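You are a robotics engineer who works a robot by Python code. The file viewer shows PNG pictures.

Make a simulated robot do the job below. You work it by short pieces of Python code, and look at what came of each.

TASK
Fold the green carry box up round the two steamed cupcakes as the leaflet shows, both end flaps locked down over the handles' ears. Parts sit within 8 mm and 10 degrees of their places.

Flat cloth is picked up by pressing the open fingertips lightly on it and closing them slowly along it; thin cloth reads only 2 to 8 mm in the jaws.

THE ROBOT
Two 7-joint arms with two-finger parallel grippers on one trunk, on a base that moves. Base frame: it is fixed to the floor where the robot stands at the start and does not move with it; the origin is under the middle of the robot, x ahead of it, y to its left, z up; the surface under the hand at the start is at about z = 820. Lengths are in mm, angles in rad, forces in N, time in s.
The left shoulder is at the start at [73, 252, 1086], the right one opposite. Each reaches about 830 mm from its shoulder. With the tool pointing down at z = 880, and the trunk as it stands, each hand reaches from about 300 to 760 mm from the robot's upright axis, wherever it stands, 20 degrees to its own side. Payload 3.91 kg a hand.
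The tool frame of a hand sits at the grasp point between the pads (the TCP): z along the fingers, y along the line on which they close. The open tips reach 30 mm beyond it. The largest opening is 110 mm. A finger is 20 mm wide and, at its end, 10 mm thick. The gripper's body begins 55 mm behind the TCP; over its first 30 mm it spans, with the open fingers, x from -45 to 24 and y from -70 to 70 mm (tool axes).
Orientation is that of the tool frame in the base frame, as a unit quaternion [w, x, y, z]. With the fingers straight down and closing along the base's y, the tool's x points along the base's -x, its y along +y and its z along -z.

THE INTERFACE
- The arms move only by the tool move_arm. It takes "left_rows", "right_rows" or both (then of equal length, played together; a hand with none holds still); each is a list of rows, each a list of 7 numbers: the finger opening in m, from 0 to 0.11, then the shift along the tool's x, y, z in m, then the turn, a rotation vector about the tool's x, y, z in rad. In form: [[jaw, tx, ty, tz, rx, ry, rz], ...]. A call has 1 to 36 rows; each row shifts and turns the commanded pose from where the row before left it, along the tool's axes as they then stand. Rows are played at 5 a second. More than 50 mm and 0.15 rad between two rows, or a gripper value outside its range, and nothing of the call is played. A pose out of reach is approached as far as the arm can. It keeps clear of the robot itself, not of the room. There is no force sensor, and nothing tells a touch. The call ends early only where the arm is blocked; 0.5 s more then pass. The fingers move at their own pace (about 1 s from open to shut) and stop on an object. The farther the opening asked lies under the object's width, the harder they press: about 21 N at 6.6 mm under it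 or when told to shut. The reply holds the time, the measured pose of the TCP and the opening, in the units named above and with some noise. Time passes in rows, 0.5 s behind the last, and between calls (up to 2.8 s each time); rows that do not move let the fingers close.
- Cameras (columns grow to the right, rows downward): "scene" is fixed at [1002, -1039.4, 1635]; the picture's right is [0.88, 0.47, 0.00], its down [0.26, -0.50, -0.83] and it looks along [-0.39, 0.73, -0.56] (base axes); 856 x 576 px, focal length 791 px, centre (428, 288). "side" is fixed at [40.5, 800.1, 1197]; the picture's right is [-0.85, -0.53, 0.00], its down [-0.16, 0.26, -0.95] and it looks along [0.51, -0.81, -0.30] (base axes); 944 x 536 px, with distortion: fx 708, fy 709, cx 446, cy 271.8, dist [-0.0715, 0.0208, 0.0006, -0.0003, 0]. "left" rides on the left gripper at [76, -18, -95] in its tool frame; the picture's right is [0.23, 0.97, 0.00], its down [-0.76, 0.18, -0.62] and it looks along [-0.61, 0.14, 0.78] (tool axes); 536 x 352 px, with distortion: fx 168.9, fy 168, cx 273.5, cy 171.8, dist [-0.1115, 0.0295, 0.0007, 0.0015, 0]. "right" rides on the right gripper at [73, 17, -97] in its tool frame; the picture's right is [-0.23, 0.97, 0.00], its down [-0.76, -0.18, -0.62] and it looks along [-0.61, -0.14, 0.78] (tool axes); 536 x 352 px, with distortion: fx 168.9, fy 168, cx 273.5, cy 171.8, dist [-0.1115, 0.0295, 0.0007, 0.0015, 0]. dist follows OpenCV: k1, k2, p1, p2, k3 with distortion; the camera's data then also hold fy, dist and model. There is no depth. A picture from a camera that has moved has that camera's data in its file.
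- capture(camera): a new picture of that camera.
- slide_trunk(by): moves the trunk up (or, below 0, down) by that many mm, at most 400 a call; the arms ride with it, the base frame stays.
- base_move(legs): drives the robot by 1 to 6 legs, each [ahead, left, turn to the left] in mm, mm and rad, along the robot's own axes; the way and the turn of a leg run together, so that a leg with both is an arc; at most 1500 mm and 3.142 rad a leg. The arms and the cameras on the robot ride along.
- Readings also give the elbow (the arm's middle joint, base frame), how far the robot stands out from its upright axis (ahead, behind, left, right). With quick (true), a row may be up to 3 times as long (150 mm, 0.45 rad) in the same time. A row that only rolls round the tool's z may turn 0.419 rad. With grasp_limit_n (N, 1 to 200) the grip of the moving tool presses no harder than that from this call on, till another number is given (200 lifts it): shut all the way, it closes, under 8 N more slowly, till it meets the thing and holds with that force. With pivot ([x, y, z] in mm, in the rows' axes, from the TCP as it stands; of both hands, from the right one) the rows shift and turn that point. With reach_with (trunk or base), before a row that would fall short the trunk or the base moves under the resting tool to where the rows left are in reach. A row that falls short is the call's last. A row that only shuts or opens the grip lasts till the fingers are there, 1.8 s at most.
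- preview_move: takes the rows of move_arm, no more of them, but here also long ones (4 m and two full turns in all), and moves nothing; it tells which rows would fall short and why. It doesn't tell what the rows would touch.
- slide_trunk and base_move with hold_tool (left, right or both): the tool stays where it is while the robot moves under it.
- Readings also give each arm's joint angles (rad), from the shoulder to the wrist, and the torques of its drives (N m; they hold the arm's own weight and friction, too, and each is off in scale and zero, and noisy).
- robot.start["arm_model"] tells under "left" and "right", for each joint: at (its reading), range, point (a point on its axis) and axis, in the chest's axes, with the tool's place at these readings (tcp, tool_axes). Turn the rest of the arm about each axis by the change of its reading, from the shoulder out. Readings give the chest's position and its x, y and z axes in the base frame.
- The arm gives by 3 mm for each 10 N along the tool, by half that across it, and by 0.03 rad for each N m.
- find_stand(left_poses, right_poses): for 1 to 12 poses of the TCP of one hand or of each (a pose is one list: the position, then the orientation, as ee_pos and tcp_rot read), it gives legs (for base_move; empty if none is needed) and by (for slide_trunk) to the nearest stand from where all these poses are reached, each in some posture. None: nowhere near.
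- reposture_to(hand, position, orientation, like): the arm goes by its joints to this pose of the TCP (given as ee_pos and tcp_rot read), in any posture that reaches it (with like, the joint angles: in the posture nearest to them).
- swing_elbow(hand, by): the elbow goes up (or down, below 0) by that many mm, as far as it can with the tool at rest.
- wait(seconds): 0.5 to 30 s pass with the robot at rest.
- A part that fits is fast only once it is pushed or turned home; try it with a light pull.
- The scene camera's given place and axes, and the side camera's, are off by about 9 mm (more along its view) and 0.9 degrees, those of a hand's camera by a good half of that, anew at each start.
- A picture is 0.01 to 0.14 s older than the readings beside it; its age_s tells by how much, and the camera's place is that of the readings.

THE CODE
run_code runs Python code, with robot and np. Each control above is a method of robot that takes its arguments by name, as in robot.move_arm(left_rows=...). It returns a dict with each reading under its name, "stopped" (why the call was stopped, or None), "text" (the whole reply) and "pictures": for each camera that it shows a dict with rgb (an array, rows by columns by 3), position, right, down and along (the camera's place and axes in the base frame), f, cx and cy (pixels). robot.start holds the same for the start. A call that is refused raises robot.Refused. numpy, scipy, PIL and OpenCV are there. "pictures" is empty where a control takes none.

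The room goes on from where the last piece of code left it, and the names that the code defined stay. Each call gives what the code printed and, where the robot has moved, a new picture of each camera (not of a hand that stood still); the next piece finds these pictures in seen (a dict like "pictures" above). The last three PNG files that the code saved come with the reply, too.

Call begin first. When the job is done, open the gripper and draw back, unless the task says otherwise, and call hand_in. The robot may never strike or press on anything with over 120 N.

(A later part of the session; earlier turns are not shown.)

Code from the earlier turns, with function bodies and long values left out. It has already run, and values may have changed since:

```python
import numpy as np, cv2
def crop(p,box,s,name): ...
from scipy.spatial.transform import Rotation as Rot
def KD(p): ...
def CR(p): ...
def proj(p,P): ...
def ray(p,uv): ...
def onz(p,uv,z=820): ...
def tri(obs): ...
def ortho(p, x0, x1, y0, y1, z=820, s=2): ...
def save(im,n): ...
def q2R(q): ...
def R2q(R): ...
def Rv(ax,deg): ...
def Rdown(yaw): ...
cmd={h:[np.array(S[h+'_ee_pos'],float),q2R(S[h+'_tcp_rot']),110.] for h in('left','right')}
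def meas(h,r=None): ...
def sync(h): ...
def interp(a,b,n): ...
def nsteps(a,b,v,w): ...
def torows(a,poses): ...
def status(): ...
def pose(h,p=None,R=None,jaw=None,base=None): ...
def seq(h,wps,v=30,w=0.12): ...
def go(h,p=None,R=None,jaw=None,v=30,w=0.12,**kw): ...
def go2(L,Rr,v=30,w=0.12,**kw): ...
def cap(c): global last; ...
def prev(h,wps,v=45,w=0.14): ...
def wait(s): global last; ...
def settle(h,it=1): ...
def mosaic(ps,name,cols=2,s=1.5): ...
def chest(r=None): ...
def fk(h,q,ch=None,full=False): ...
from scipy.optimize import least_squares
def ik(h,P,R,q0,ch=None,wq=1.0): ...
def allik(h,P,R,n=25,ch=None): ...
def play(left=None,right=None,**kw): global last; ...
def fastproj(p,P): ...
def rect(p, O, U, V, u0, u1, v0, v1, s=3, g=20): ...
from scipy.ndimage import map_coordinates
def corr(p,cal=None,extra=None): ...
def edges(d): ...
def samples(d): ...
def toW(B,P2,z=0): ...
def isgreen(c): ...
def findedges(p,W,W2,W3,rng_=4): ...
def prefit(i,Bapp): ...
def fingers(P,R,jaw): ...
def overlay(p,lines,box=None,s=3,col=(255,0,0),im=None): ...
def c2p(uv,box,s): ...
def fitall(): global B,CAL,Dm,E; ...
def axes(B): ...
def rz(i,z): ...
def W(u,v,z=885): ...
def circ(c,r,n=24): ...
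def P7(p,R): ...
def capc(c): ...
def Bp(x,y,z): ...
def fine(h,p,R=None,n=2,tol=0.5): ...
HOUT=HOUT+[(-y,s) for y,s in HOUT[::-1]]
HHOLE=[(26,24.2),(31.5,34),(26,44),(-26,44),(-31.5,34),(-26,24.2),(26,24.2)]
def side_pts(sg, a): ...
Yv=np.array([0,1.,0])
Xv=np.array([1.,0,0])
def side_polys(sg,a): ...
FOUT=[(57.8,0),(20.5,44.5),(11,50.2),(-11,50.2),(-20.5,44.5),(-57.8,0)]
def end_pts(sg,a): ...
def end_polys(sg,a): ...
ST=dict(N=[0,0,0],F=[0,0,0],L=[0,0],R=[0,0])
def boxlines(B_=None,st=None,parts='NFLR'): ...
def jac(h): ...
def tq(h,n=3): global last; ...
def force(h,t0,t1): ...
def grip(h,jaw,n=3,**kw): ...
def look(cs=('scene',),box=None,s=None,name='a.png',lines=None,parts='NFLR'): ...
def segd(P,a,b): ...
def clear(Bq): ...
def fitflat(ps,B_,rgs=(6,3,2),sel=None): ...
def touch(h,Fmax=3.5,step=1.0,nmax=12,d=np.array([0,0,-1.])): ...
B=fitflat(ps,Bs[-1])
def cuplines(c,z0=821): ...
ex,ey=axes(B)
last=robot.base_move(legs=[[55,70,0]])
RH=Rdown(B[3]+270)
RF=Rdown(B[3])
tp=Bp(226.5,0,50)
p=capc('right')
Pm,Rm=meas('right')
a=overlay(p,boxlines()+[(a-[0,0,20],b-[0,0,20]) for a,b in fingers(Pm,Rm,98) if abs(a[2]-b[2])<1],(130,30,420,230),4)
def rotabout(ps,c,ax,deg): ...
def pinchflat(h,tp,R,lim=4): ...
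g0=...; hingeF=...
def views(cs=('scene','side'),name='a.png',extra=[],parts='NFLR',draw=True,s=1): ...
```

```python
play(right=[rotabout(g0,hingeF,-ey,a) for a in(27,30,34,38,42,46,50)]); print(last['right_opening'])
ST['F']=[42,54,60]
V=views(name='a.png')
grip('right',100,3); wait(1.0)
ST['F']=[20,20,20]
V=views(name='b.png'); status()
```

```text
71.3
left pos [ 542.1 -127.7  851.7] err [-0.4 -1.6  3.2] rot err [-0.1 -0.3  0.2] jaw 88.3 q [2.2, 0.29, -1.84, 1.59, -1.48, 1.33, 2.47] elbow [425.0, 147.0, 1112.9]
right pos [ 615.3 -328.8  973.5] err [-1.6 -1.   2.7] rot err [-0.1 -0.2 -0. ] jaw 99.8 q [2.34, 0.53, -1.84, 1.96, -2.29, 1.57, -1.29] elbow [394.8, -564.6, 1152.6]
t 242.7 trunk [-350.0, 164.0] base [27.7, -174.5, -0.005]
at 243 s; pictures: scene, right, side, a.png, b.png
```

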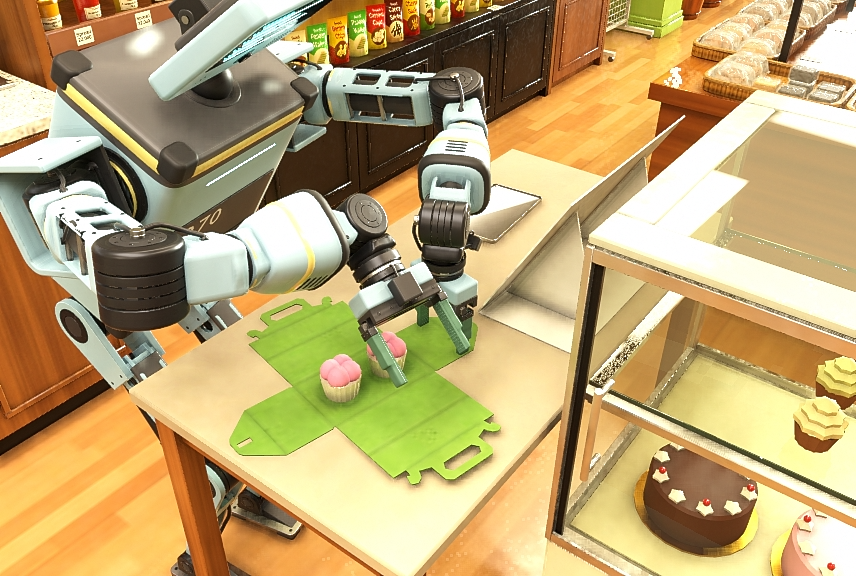

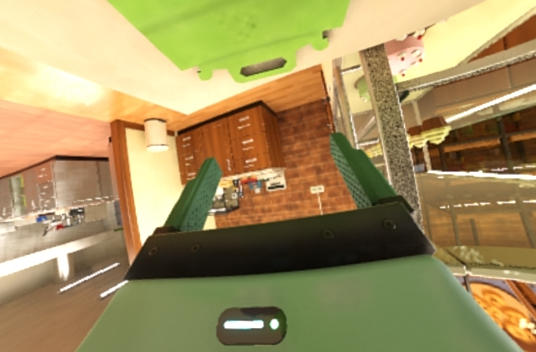

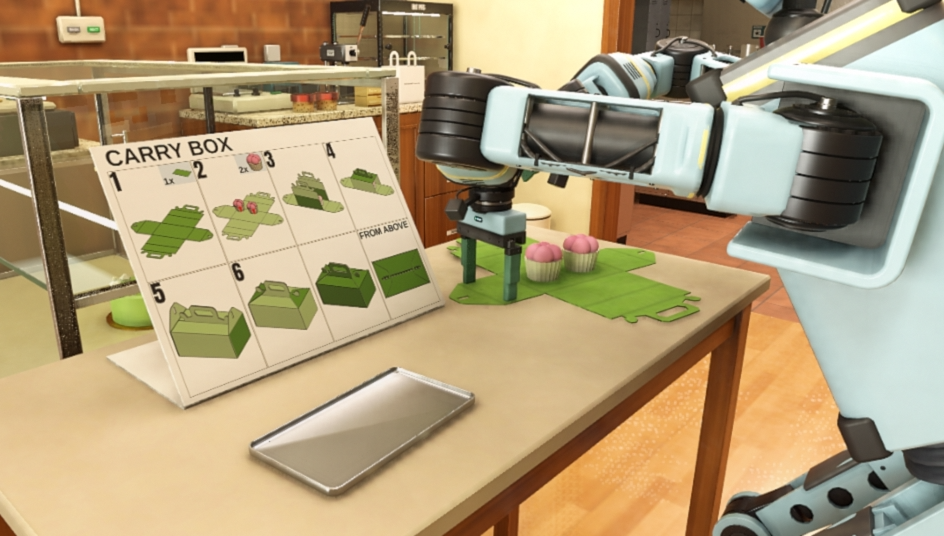

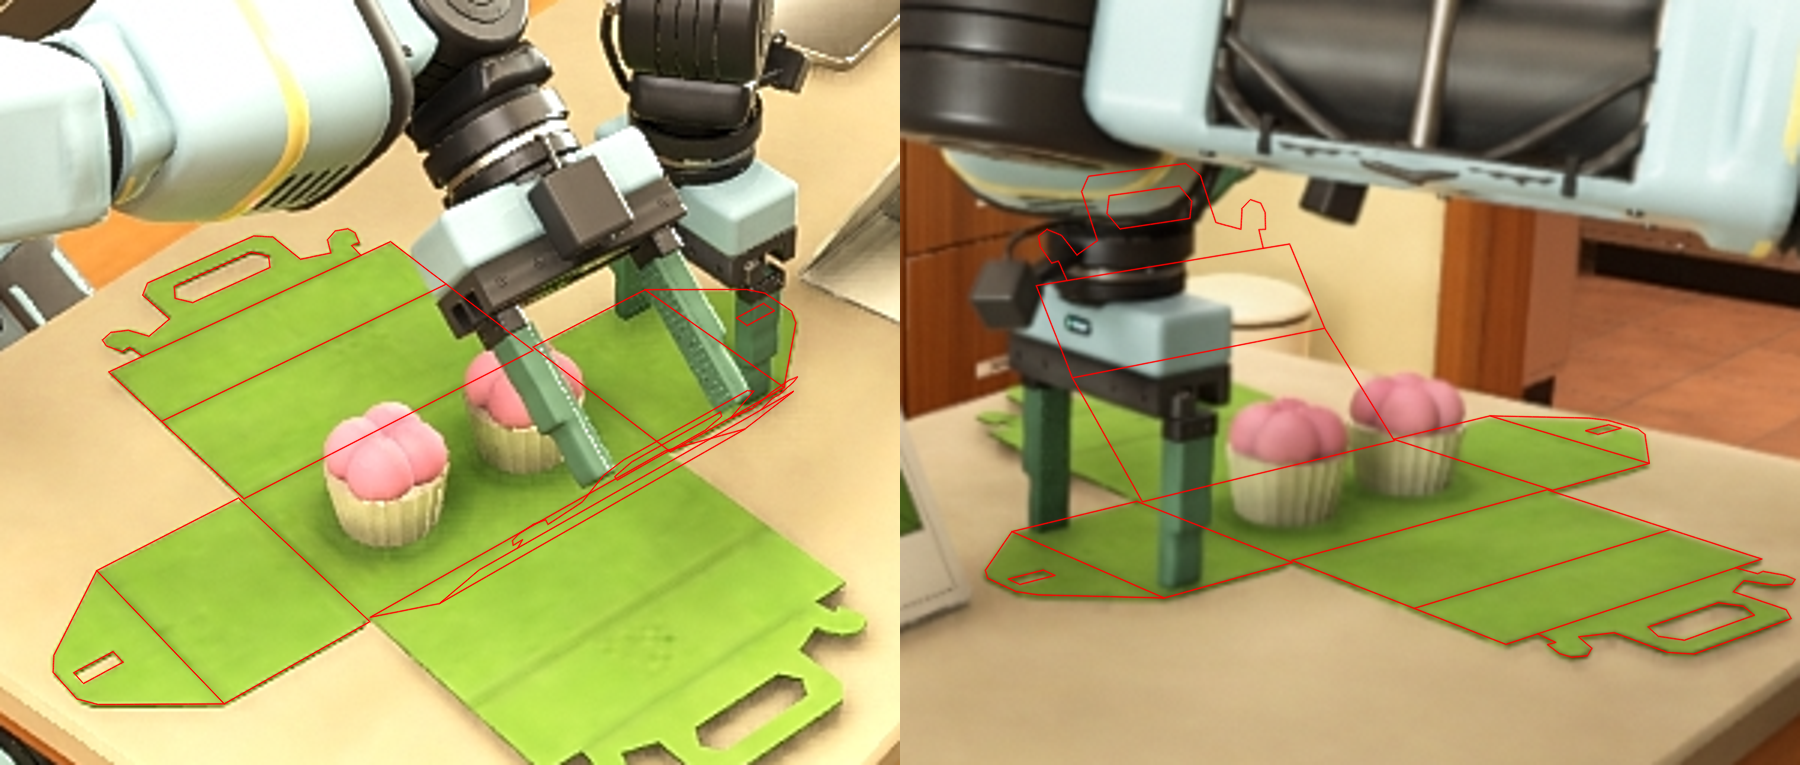

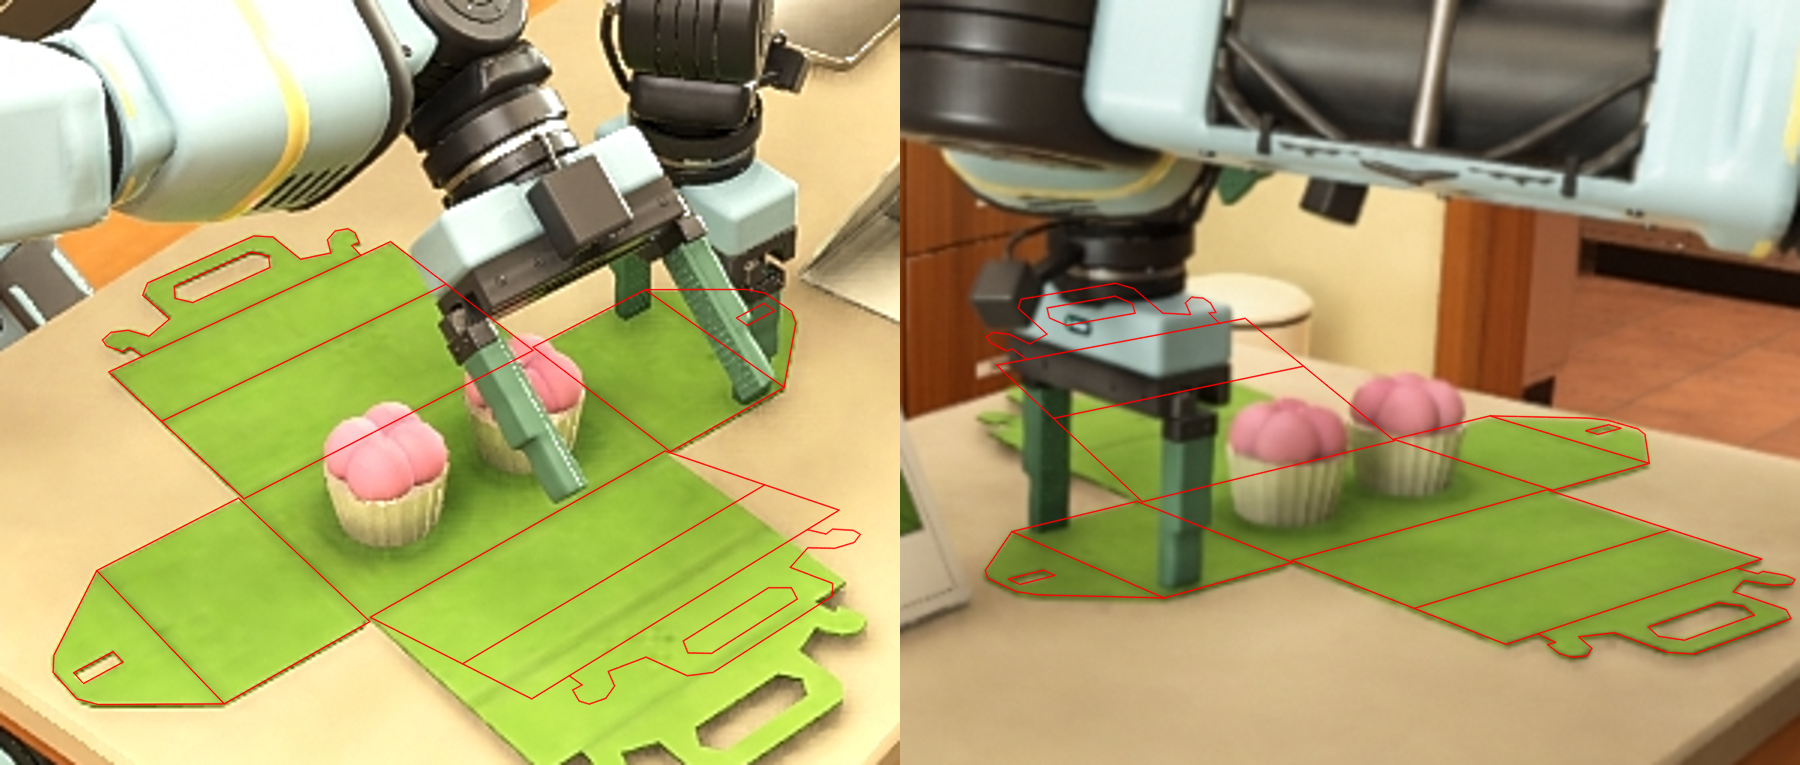

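```python
def gfield(p):
    if 'gf' not in p:
        c=p['rgb'].astype(float); G=c[...,1]+8
        p['gf']=np.minimum((c[...,1]-c[...,0])/G-0.02,((c[...,1]-c[...,2])/G-0.33)*0.7)
    return p['gf']
def edge_samples(B_,st,parts,step=7):
    P=[];N=[];T=[]
    def add(a,b,nrm,sgn=1,step=step):
        a=np.array(a);b=np.array(b);l=np.linalg.norm(b-a);k=max(1,int(l/step));t=(b-a)/l;n=np.cross(t,nrm)*sgn
        for f_ in (np.arange(k)+.5)/k: P.append(a+(b-a)*f_);N.append(n);T.append(t)
    def poly(pl,o,u,v,hole=False):
        pl=np.array(pl,float); q=np.vstack([pl,pl[:1]]); area=np.sum(q[:-1,0]*q[1:,1]-q[1:,0]*q[:-1,1])
        for a,b in zip(pl[:-1],pl[1:]):
            l=np.linalg.norm(b-a);k=max(1,int(l/step));t=(b-a)/l;n=np.array([t[1],-t[0]])*np.sign(area)*(-1 if hole else 1)
            for f_ in (np.arange(k)+.5)/k:
                x=a+(b-a)*f_; P.append(o+x[0]*u+x[1]*v);N.append(n[0]*u+n[1]*v);T.append(t[0]*u+t[1]*v)
    def line(o,u,v,a,b,n):
        a=np.array(a,float);b=np.array(b,float);l=np.linalg.norm(b-a);k=max(1,int(l/step));t=(b-a)/l
        for f_ in (np.arange(k)+.5)/k:
            x=a+(b-a)*f_; P.append(o+x[0]*u+x[1]*v);N.append(n[0]*u+n[1]*v);T.append(t[0]*u+t[1]*v)
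    for key,sg in(('N',-1),('F',1)):
        if key not in parts: continue
        p0,p1,p2,d=side_pts(sg,np.array(st[key],float))
        for s in(1,-1):
            line(p0,Yv,d[0],(94.2*s,3),(94.2*s,80),(s,0)); line(p1,Yv,d[1],(94.2*s,0),(94.2*s,54),(s,0)); line(p1,Yv,d[1],(76*s,54.6),(93*s,54.6),(0,1))
        poly(HOUT,p2,Yv,d[2]); poly(HHOLE,p2,Yv,d[2],True)
        if st[key][0]>50: line(p0,Yv,d[0],(-92,0),(92,0),(0,-1))
    for key,sg in(('L',1),('R',-1)):
        if key not in parts: continue
        p0,p1,d=end_pts(sg,np.array(st[key],float))
        for s in(1,-1): line(p0,Xv,d[0],(57.8*s,4),(57.8*s,82),(s,0))
        poly(FOUT,p1,Xv,d[1])
        if st[key][0]>50: line(p0,Xv,d[0],(-55,0),(55,0),(0,-1))
    P=np.array(P); return toW(B_,P),toW(B_,P+np.array(N)),toW(B_,P+np.array(T))
def findedges2(p,W1,W2,W3,rg):
    u=fastproj(p,W1); t=fastproj(p,W3)-u; t/=np.linalg.norm(t,axis=1)[:,None]+1e-9
    n=np.c_[t[:,1],-t[:,0]]; n*=np.sign(((fastproj(p,W2)-u)*n).sum(1))[:,None]
    g=gfield(p);H,Wd=g.shape; ss=np.arange(-rg-1.5,rg+1.51,0.25)
    pts=u[:,None,:]+ss[None,:,None]*n[:,None,:]
    G=map_coordinates(g,[pts[...,1],pts[...,0]],order=1,mode='nearest'); out=[]
    for i in range(len(u)):
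        if not(5<u[i,0]<Wd-5 and 5<u[i,1]<H-5): continue
        k=[k for k in range(6,len(ss)-7) if G[i,k]>=0>G[i,k+1] and G[i,k-6]>0.02 and G[i,k+6]<0]
        if not k: continue
        k=min(k,key=lambda k:abs(ss[k])); m=(G[i,k-6]+max(G[i,k+6],-0.2))/2
        kk=[j for j in range(k-6,k+6) if G[i,j]>=m>G[i,j+1]]
        if not kk: continue
        j=kk[0]; s=ss[j]+0.25*(G[i,j]-m)/(G[i,j]-G[i,j+1]); out.append((i,*(u[i]+s*n[i]),*n[i]))
    return np.array(out).reshape(-1,5)
def fitst(ps,free='F',fitB=False,parts=None,rgs=(6,4,2,1.5),dz=-1.0,prior=15):
    global B,ST
    parts=parts or ('NFLR' if fitB else free)
    def un(x):
        st={k:list(v) for k,v in ST.items()}; i=0
        for k in free: n=len(st[k]); st[k]=list(x[i:i+n]); i+=n
        B_=B.copy(); B_[2]+=dz
        if fitB: B_[[0,1,3]]=x[i:i+3]
        return B_,st
    x=np.array(sum([list(ST[k]) for k in free],[])+([B[0],B[1],B[3]] if fitB else []),float); x0=x.copy()
    for rg in rgs:
        B_,st0=un(x); W=edge_samples(B_,st0,parts); obs=[findedges2(p,*W,rg) for p in ps]; n0=len(W[0])
        def f(x):
            W1=edge_samples(*un(x),parts)[0]
            if len(W1)!=n0: W1=W[0]
            return np.concatenate([((fastproj(p,W1[o[:,0].astype(int)])-o[:,1:3])*o[:,3:5]).sum(1) for p,o in zip(ps,obs) if len(o)]+[(x-x0)/prior])
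        s=least_squares(f,x,loss='cauchy',f_scale=0.3+rg/5,max_nfev=12,diff_step=None); x=s.x
    B_,ST=un(x); B_[2]=B[2]; B=B_
    print('B',B,{k:np.round(v,1).tolist() for k,v in ST.items()},'n',[len(o) for o in obs],'med',round(float(np.median(np.abs(s.fun))),2))
ST['F']=[2,2,2]
V=views(('scene','right'),draw=False)
fitst(list(V.values()),'F')
V=views(('scene','right'))
def handlept(sg,a,s=36.5,y=0):
    p0,p1,p2,d=side_pts(sg,np.array(a,float)); return p2+s*d[2]+y*Yv
print(handlept(1,ST['F']))
```

```text
B [ 483.6 -277.5  820.6  -21.2] {'N': [0, 0, 0], 'F': [2.6, 3.3, 3.3], 'L': [0, 0], 'R': [0, 0]} n [88, 66] med 0.52
[226.4   0.    8.9]
at 243 s; pictures: a.png
```

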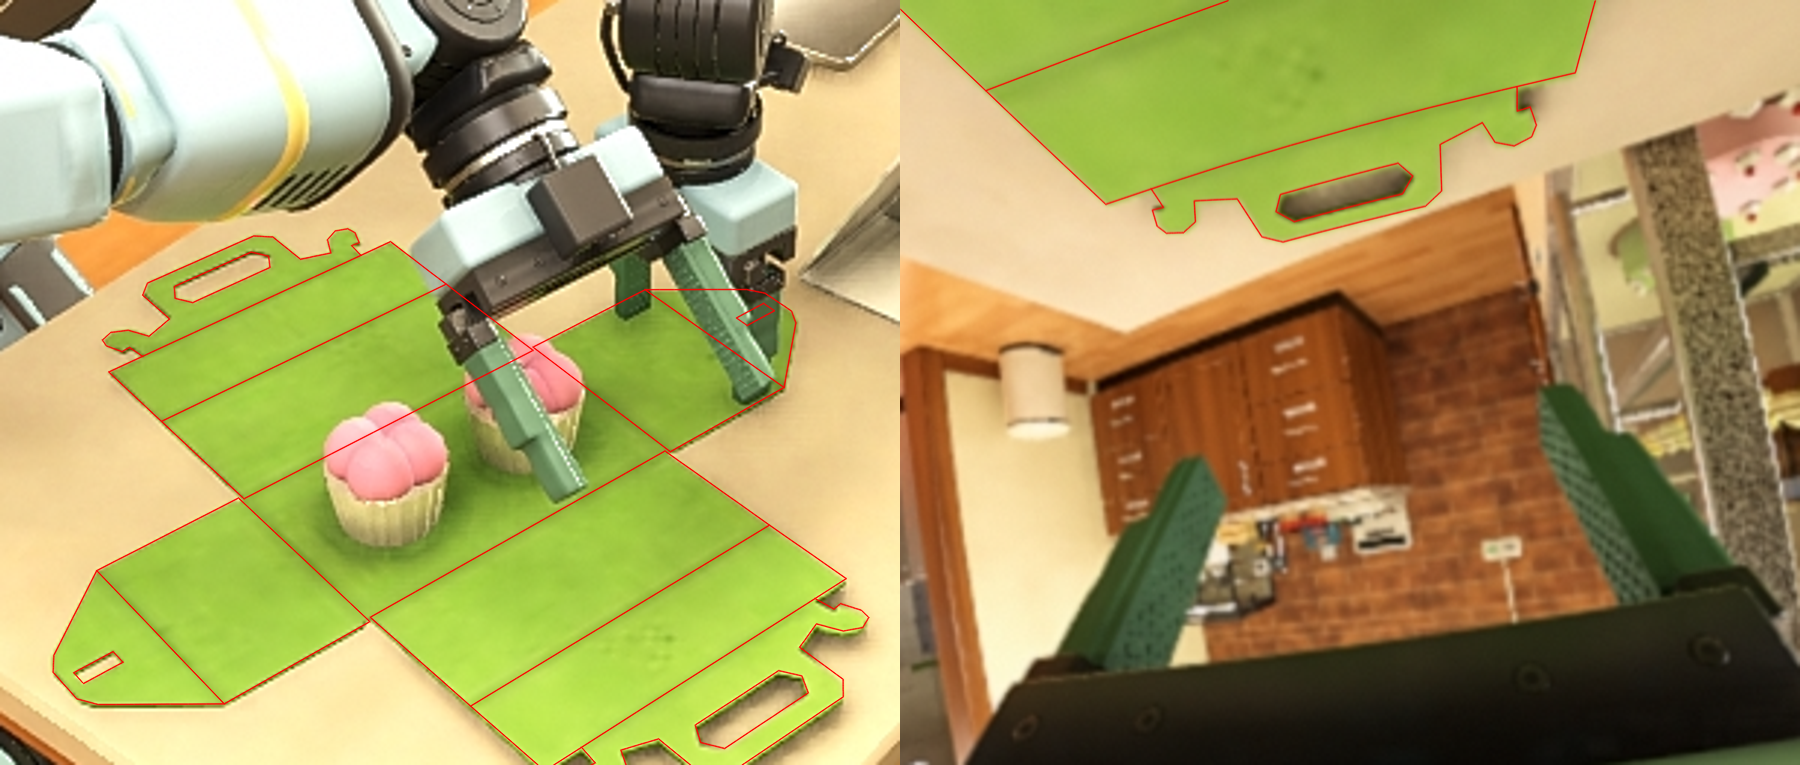

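```python
def hframe(sg,a):
    p0,p1,p2,d=side_pts(sg,np.array(a,float)); Rb=Rv([0,0,1],B[3])
    return toW(B,[p2])[0],Rb@Rv([0,-sg,0],a[2])
def attach(h,sg,a):
    o,R=hframe(sg,a); m,Rm=meas(h)
    return (R.T@(m-o),R.T@Rm,cmd[h][0]-m,cmd[h][1]@Rm.T)
def handpose(sg,a,att,jaw=0):
    o,R=hframe(sg,a); return [o+R@att[0]+att[2],att[3]@R@att[1],jaw]
def apath(wps,da=4):
    out=[]
    for a,b in zip(wps[:-1],wps[1:]):
        a=np.array(a,float);b=np.array(b,float);n=max(1,int(np.ceil(np.abs(b-a).max()/da))); out+=[a+(b-a)*k/n for k in range(1,n+1)]
    return out
go('right',Bp(200,0,130),RF,98,v=30); tp=Bp(226.5,0,0); tp[2]=880; go('right',tp,v=20)
tp[2]=853; go('right',tp,v=6); print(fine('right',tp,RF)); tp[2]=851.3; go('right',cmd['right'][0]+[0,0,-1.7]); wait(0.5)
grip('right',0,3,grasp_limit_n=10); print(last['right_opening'],meas('right')[0])
att=attach('right',1,ST['F'])
wps=[ST['F'],(10,18,20),(26,48,48),(60,86,60)]
full=[handpose(1,a,att) for a in apath(wps+[(112,140,68)],8)]
t=robot.preview_move(right_rows=torows(cmd['right'],full))['text']; print(t)
if 'every row' in t and last['right_opening']>84:
    play(right=[handpose(1,a,att) for a in apath(wps,3)]); print(last['right_opening'])
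    ST['F']=list(wps[-1])
    V=views(('scene','side','right'))
```

```text
[ 1.4 -1.3  1.6]
87.2 [ 695.6 -359.2  853.4]
every row is in reach
87.2
at 258 s; pictures: scene, right, side, a.png
```

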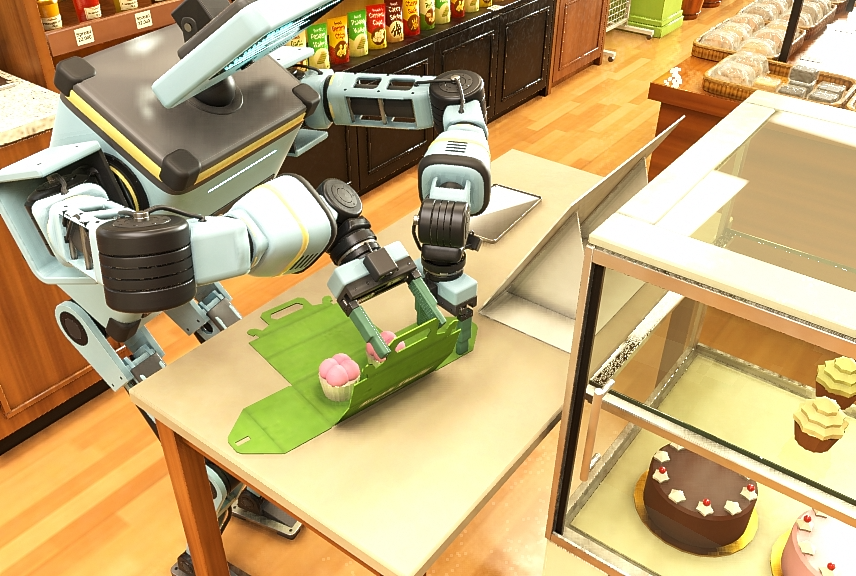

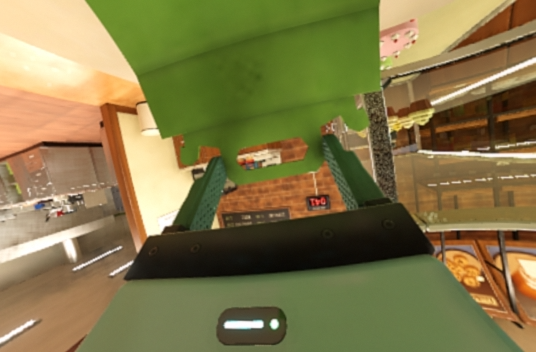

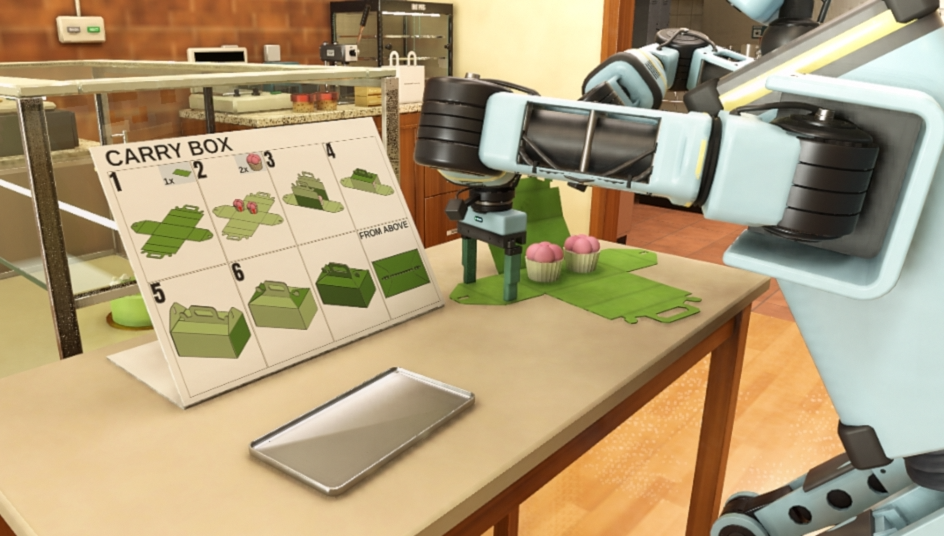

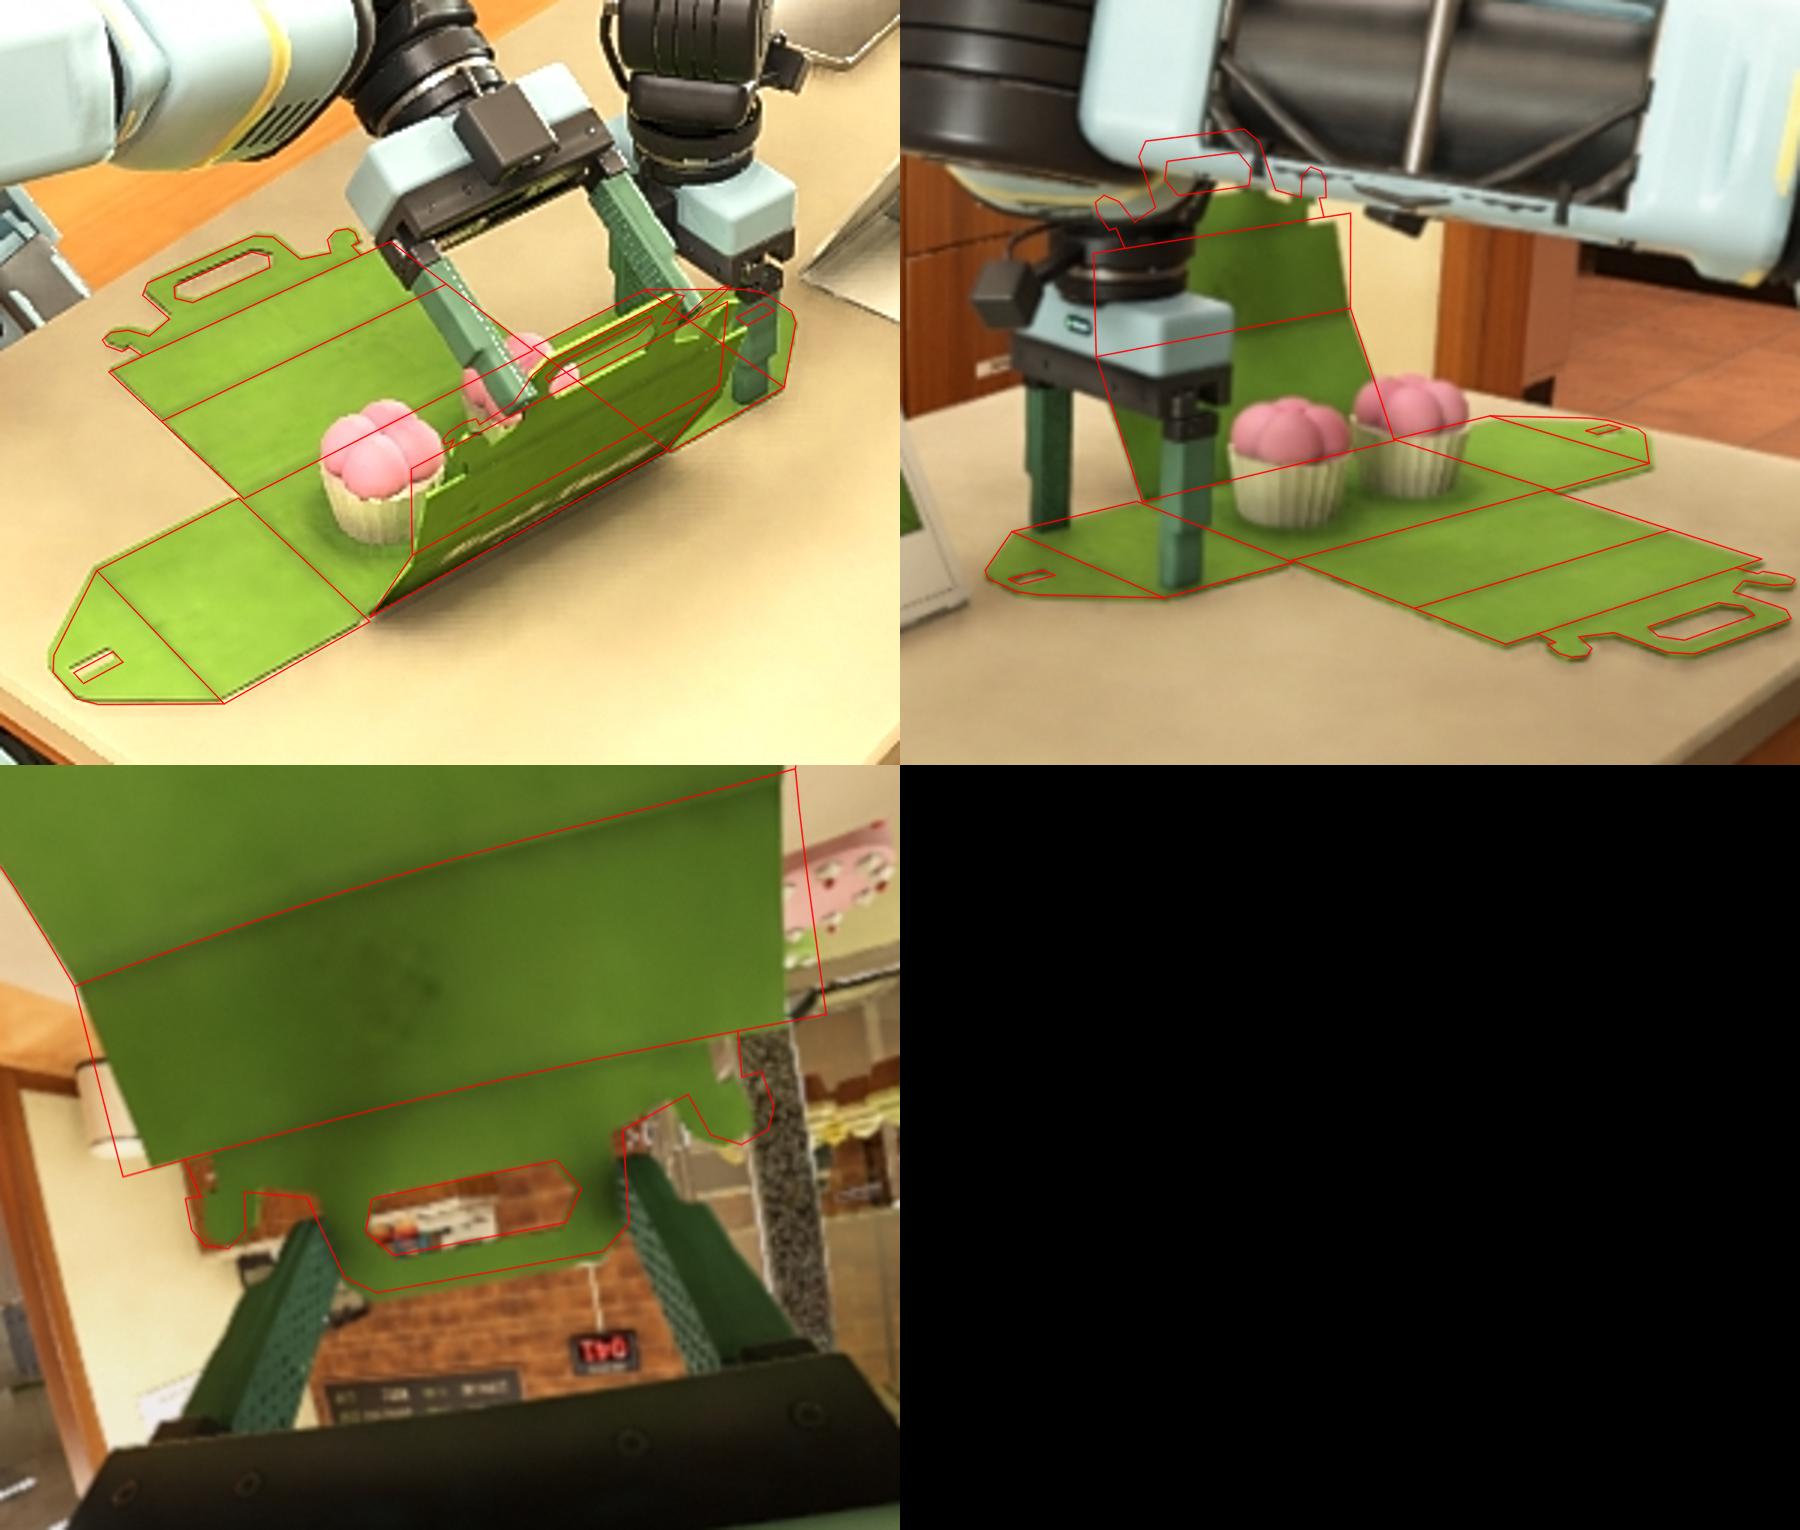

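```python
ST['F']=[60,75,80]
fitst(list(V.values()),'F',fitB=True)
def toB(P,B_=None):
    B_=B if B_ is None else B_; return (np.array(P)-B_[:3])@Rv([0,0,1],B_[3])
m,Rm=meas('right'); print('tip',toB(m+30*Rm[:,2]),'handle pts',[handlept(1,ST['F'],s) for s in(20,36.5,48)])
V=views(('scene','right'))
```

```text
B [ 481.7 -276.4  820.6  -21.9] {'N': [0, 0, 0], 'F': [56.6, 71.7, 82.3], 'L': [0, 0], 'R': [0, 0]} n [183, 190, 48] med 0.27
tip [124.4   0.1 154.2] handle pts [array([119.3,   0. , 138.5]), array([121.5,   0. , 154.8]), array([123.1,   0. , 166.2])]
at 258 s; pictures: a.png
```

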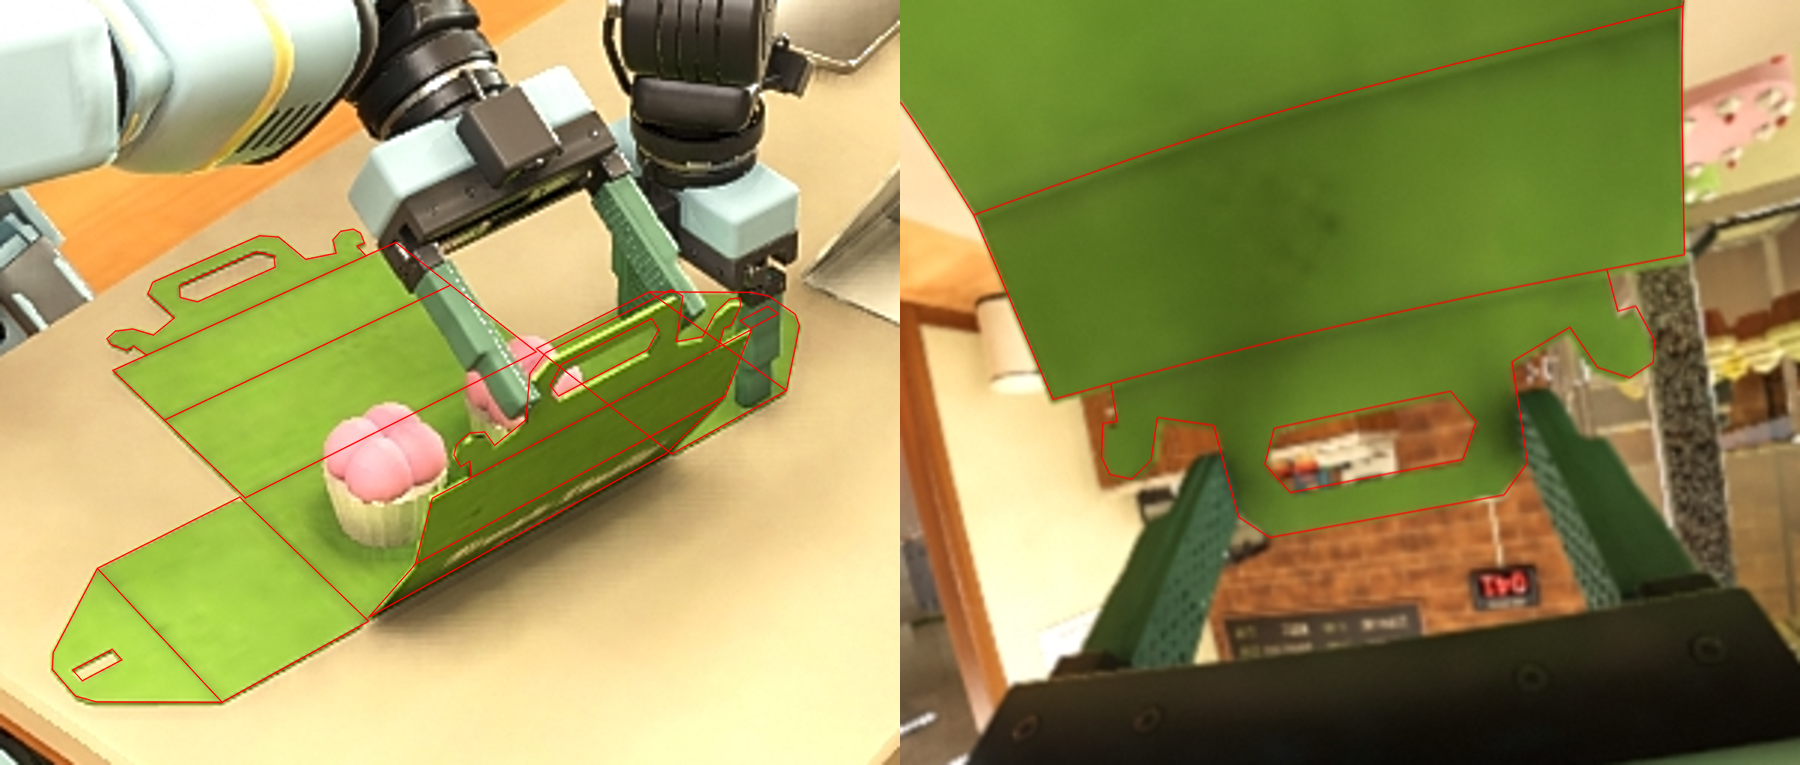

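```python
ex,ey=axes(B)
def pinpath(h,sg,a0,wps,tilts,s=38,da=3):
    m,Rm=meas(h); pin=toW(B,[handlept(sg,a0,s)])[0]; rel=Rm.T@(pin-m); offp=cmd[h][0]-m; offR=cmd[h][1]@Rm.T
    out=[]
    for a in apath([list(a0)+[0]]+[list(w)+[t] for w,t in zip(wps,tilts)],da):
        R=Rv(-sg*ey,a[3])@Rm; out.append([toW(B,[handlept(sg,a[:3],s)])[0]-R@rel+offp,offR@R,cmd[h][2]])
    return out
ps=pinpath('right',1,ST['F'],[(85,102,112)],[10])
t=robot.preview_move(right_rows=torows(cmd['right'],ps))['text']; print(t)
if 'every row' in t:
    play(right=ps); print(last['right_opening']); ST['F']=[85,102,112]
    V=views(('scene','side','right'),draw=False); fitst(list(V.values()),'F',fitB=True)
    m,Rm=meas('right'); print('tip',toB(m+30*Rm[:,2]),'handle pts',[handlept(1,ST['F'],s) for s in(20,36.5,48)])
    V=views(('scene','right'))
```

```text
every row is in reach
87.3
B [ 481.6 -276.2  820.6  -21.9] {'N': [0, 0, 0], 'F': [84.4, 100.8, 107.3], 'L': [0, 0], 'R': [0, 0]} n [221, 187, 64] med 0.26
tip [ 41.2   0.8 166.3] handle pts [array([ 47.2,   0. , 152.3]), array([ 42.2,   0. , 168.1]), array([ 38.8,   0. , 179.1])]
at 261 s; pictures: scene, right, side, a.png
```

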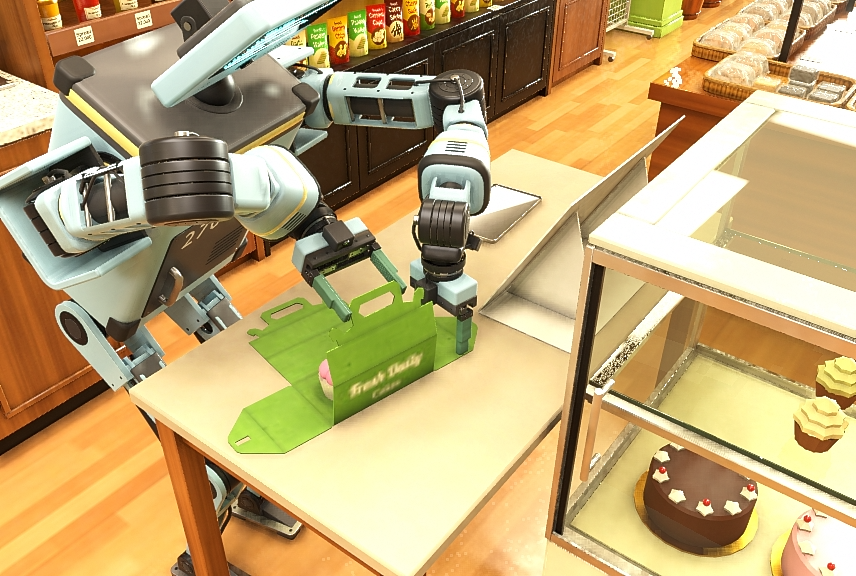

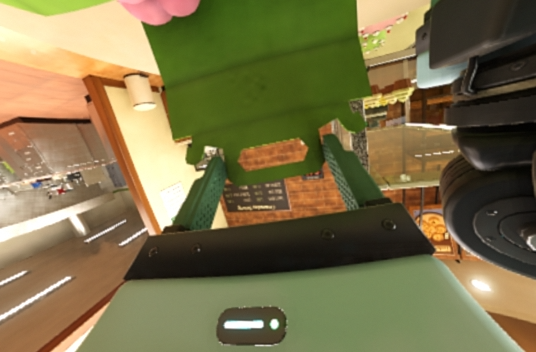

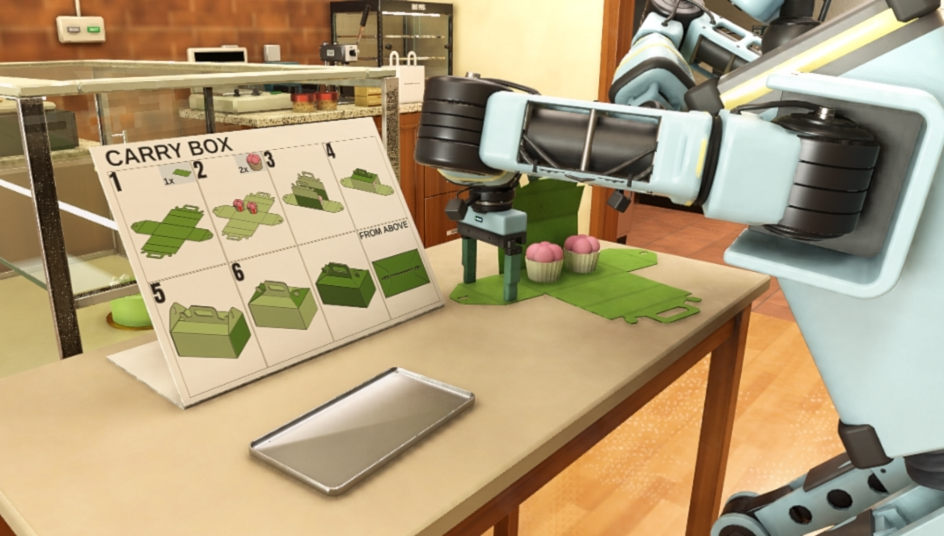

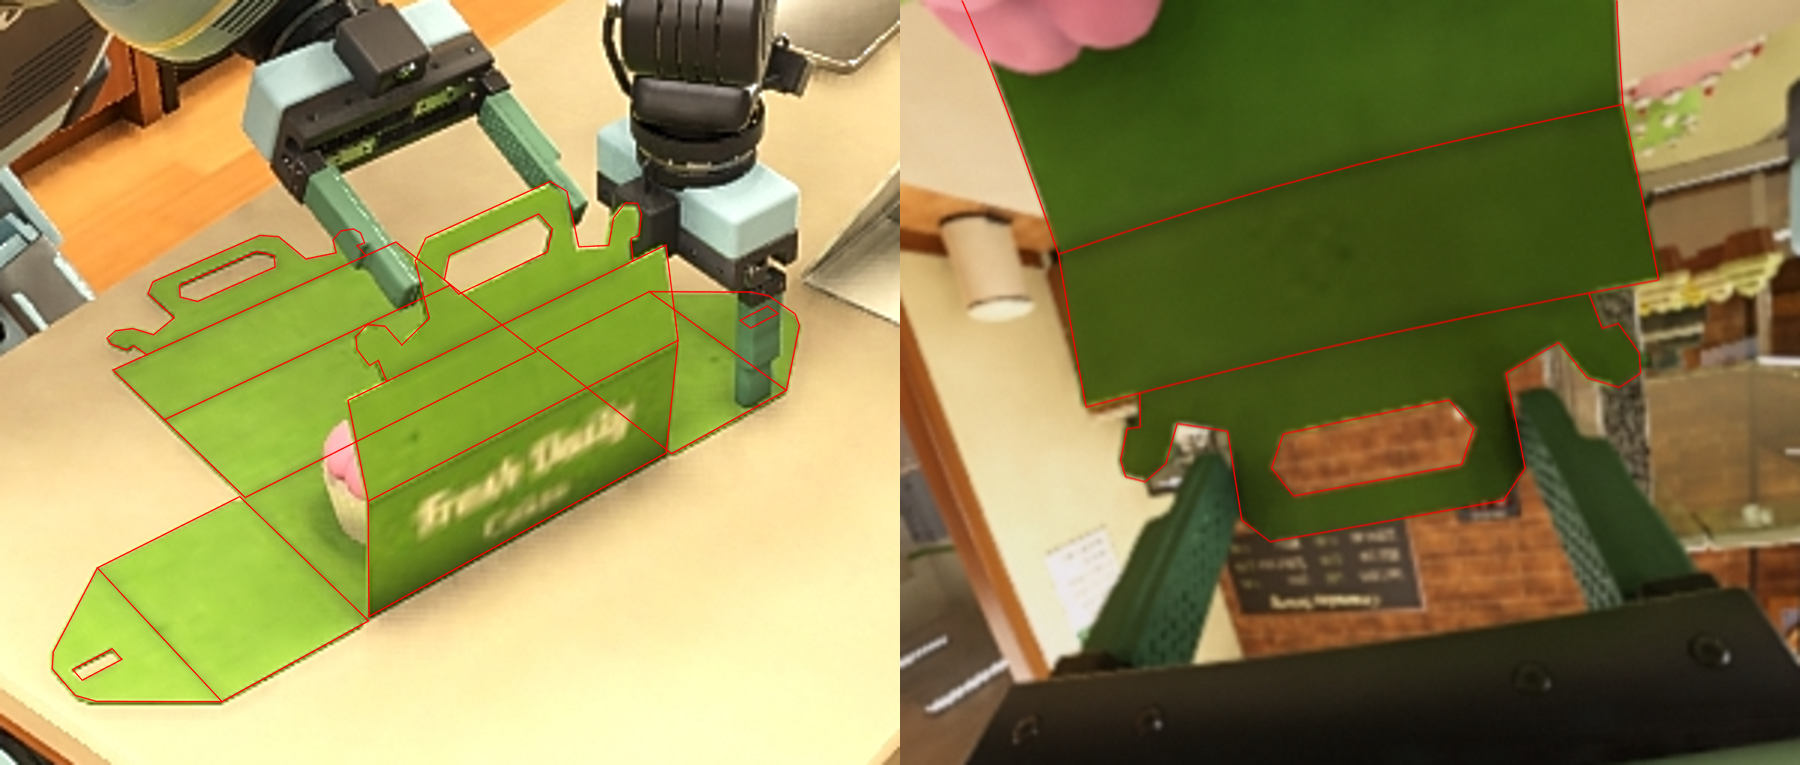

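```python
ps=pinpath('right',1,ST['F'],[(66,76,80)],[-12],s=40)
play(right=ps); print(last['right_opening'])
grip('right',105,3); wait(1)
m,Rm=meas('right'); go('right',cmd['right'][0]-30*Rm[:,2]+[0,0,20],v=10); wait(0.5)
ST['F']=[50,52,52]
V=views(('scene','side','right'),draw=False); fitst(list(V.values()),'F',rgs=(15,10,6,3,2))
V=views(('scene','side','right')); status()
```

```text
87.2
B [ 481.6 -276.2  820.6  -21.9] {'N': [0, 0, 0], 'F': [47.6, 55.6, 61.5], 'L': [0, 0], 'R': [0, 0]} n [14, 36, 76] med 0.75
left pos [ 541.8 -127.3  852. ] err [-0.7 -1.2  3.5] rot err [-0.2 -0.3  0. ] jaw 88.2 q [2.22, 0.3, -1.83, 1.6, -1.47, 1.35, 2.48] elbow [425.6, 151.7, 1109.9]
right pos [ 534.8 -297.3 1034.2] err [-2.  -0.8  1.7] rot err [ 0.1  0.2 -0.2] jaw 105.4 q [2.68, 0.42, -1.92, 2.18, -2.04, 1.65, -1.05] elbow [368.8, -533.3, 1244.8]
t 267.3 trunk [-344.0, 171.0] base [27.7, -174.5, -0.005]
at 267 s; pictures: scene, right, side, a.png
```

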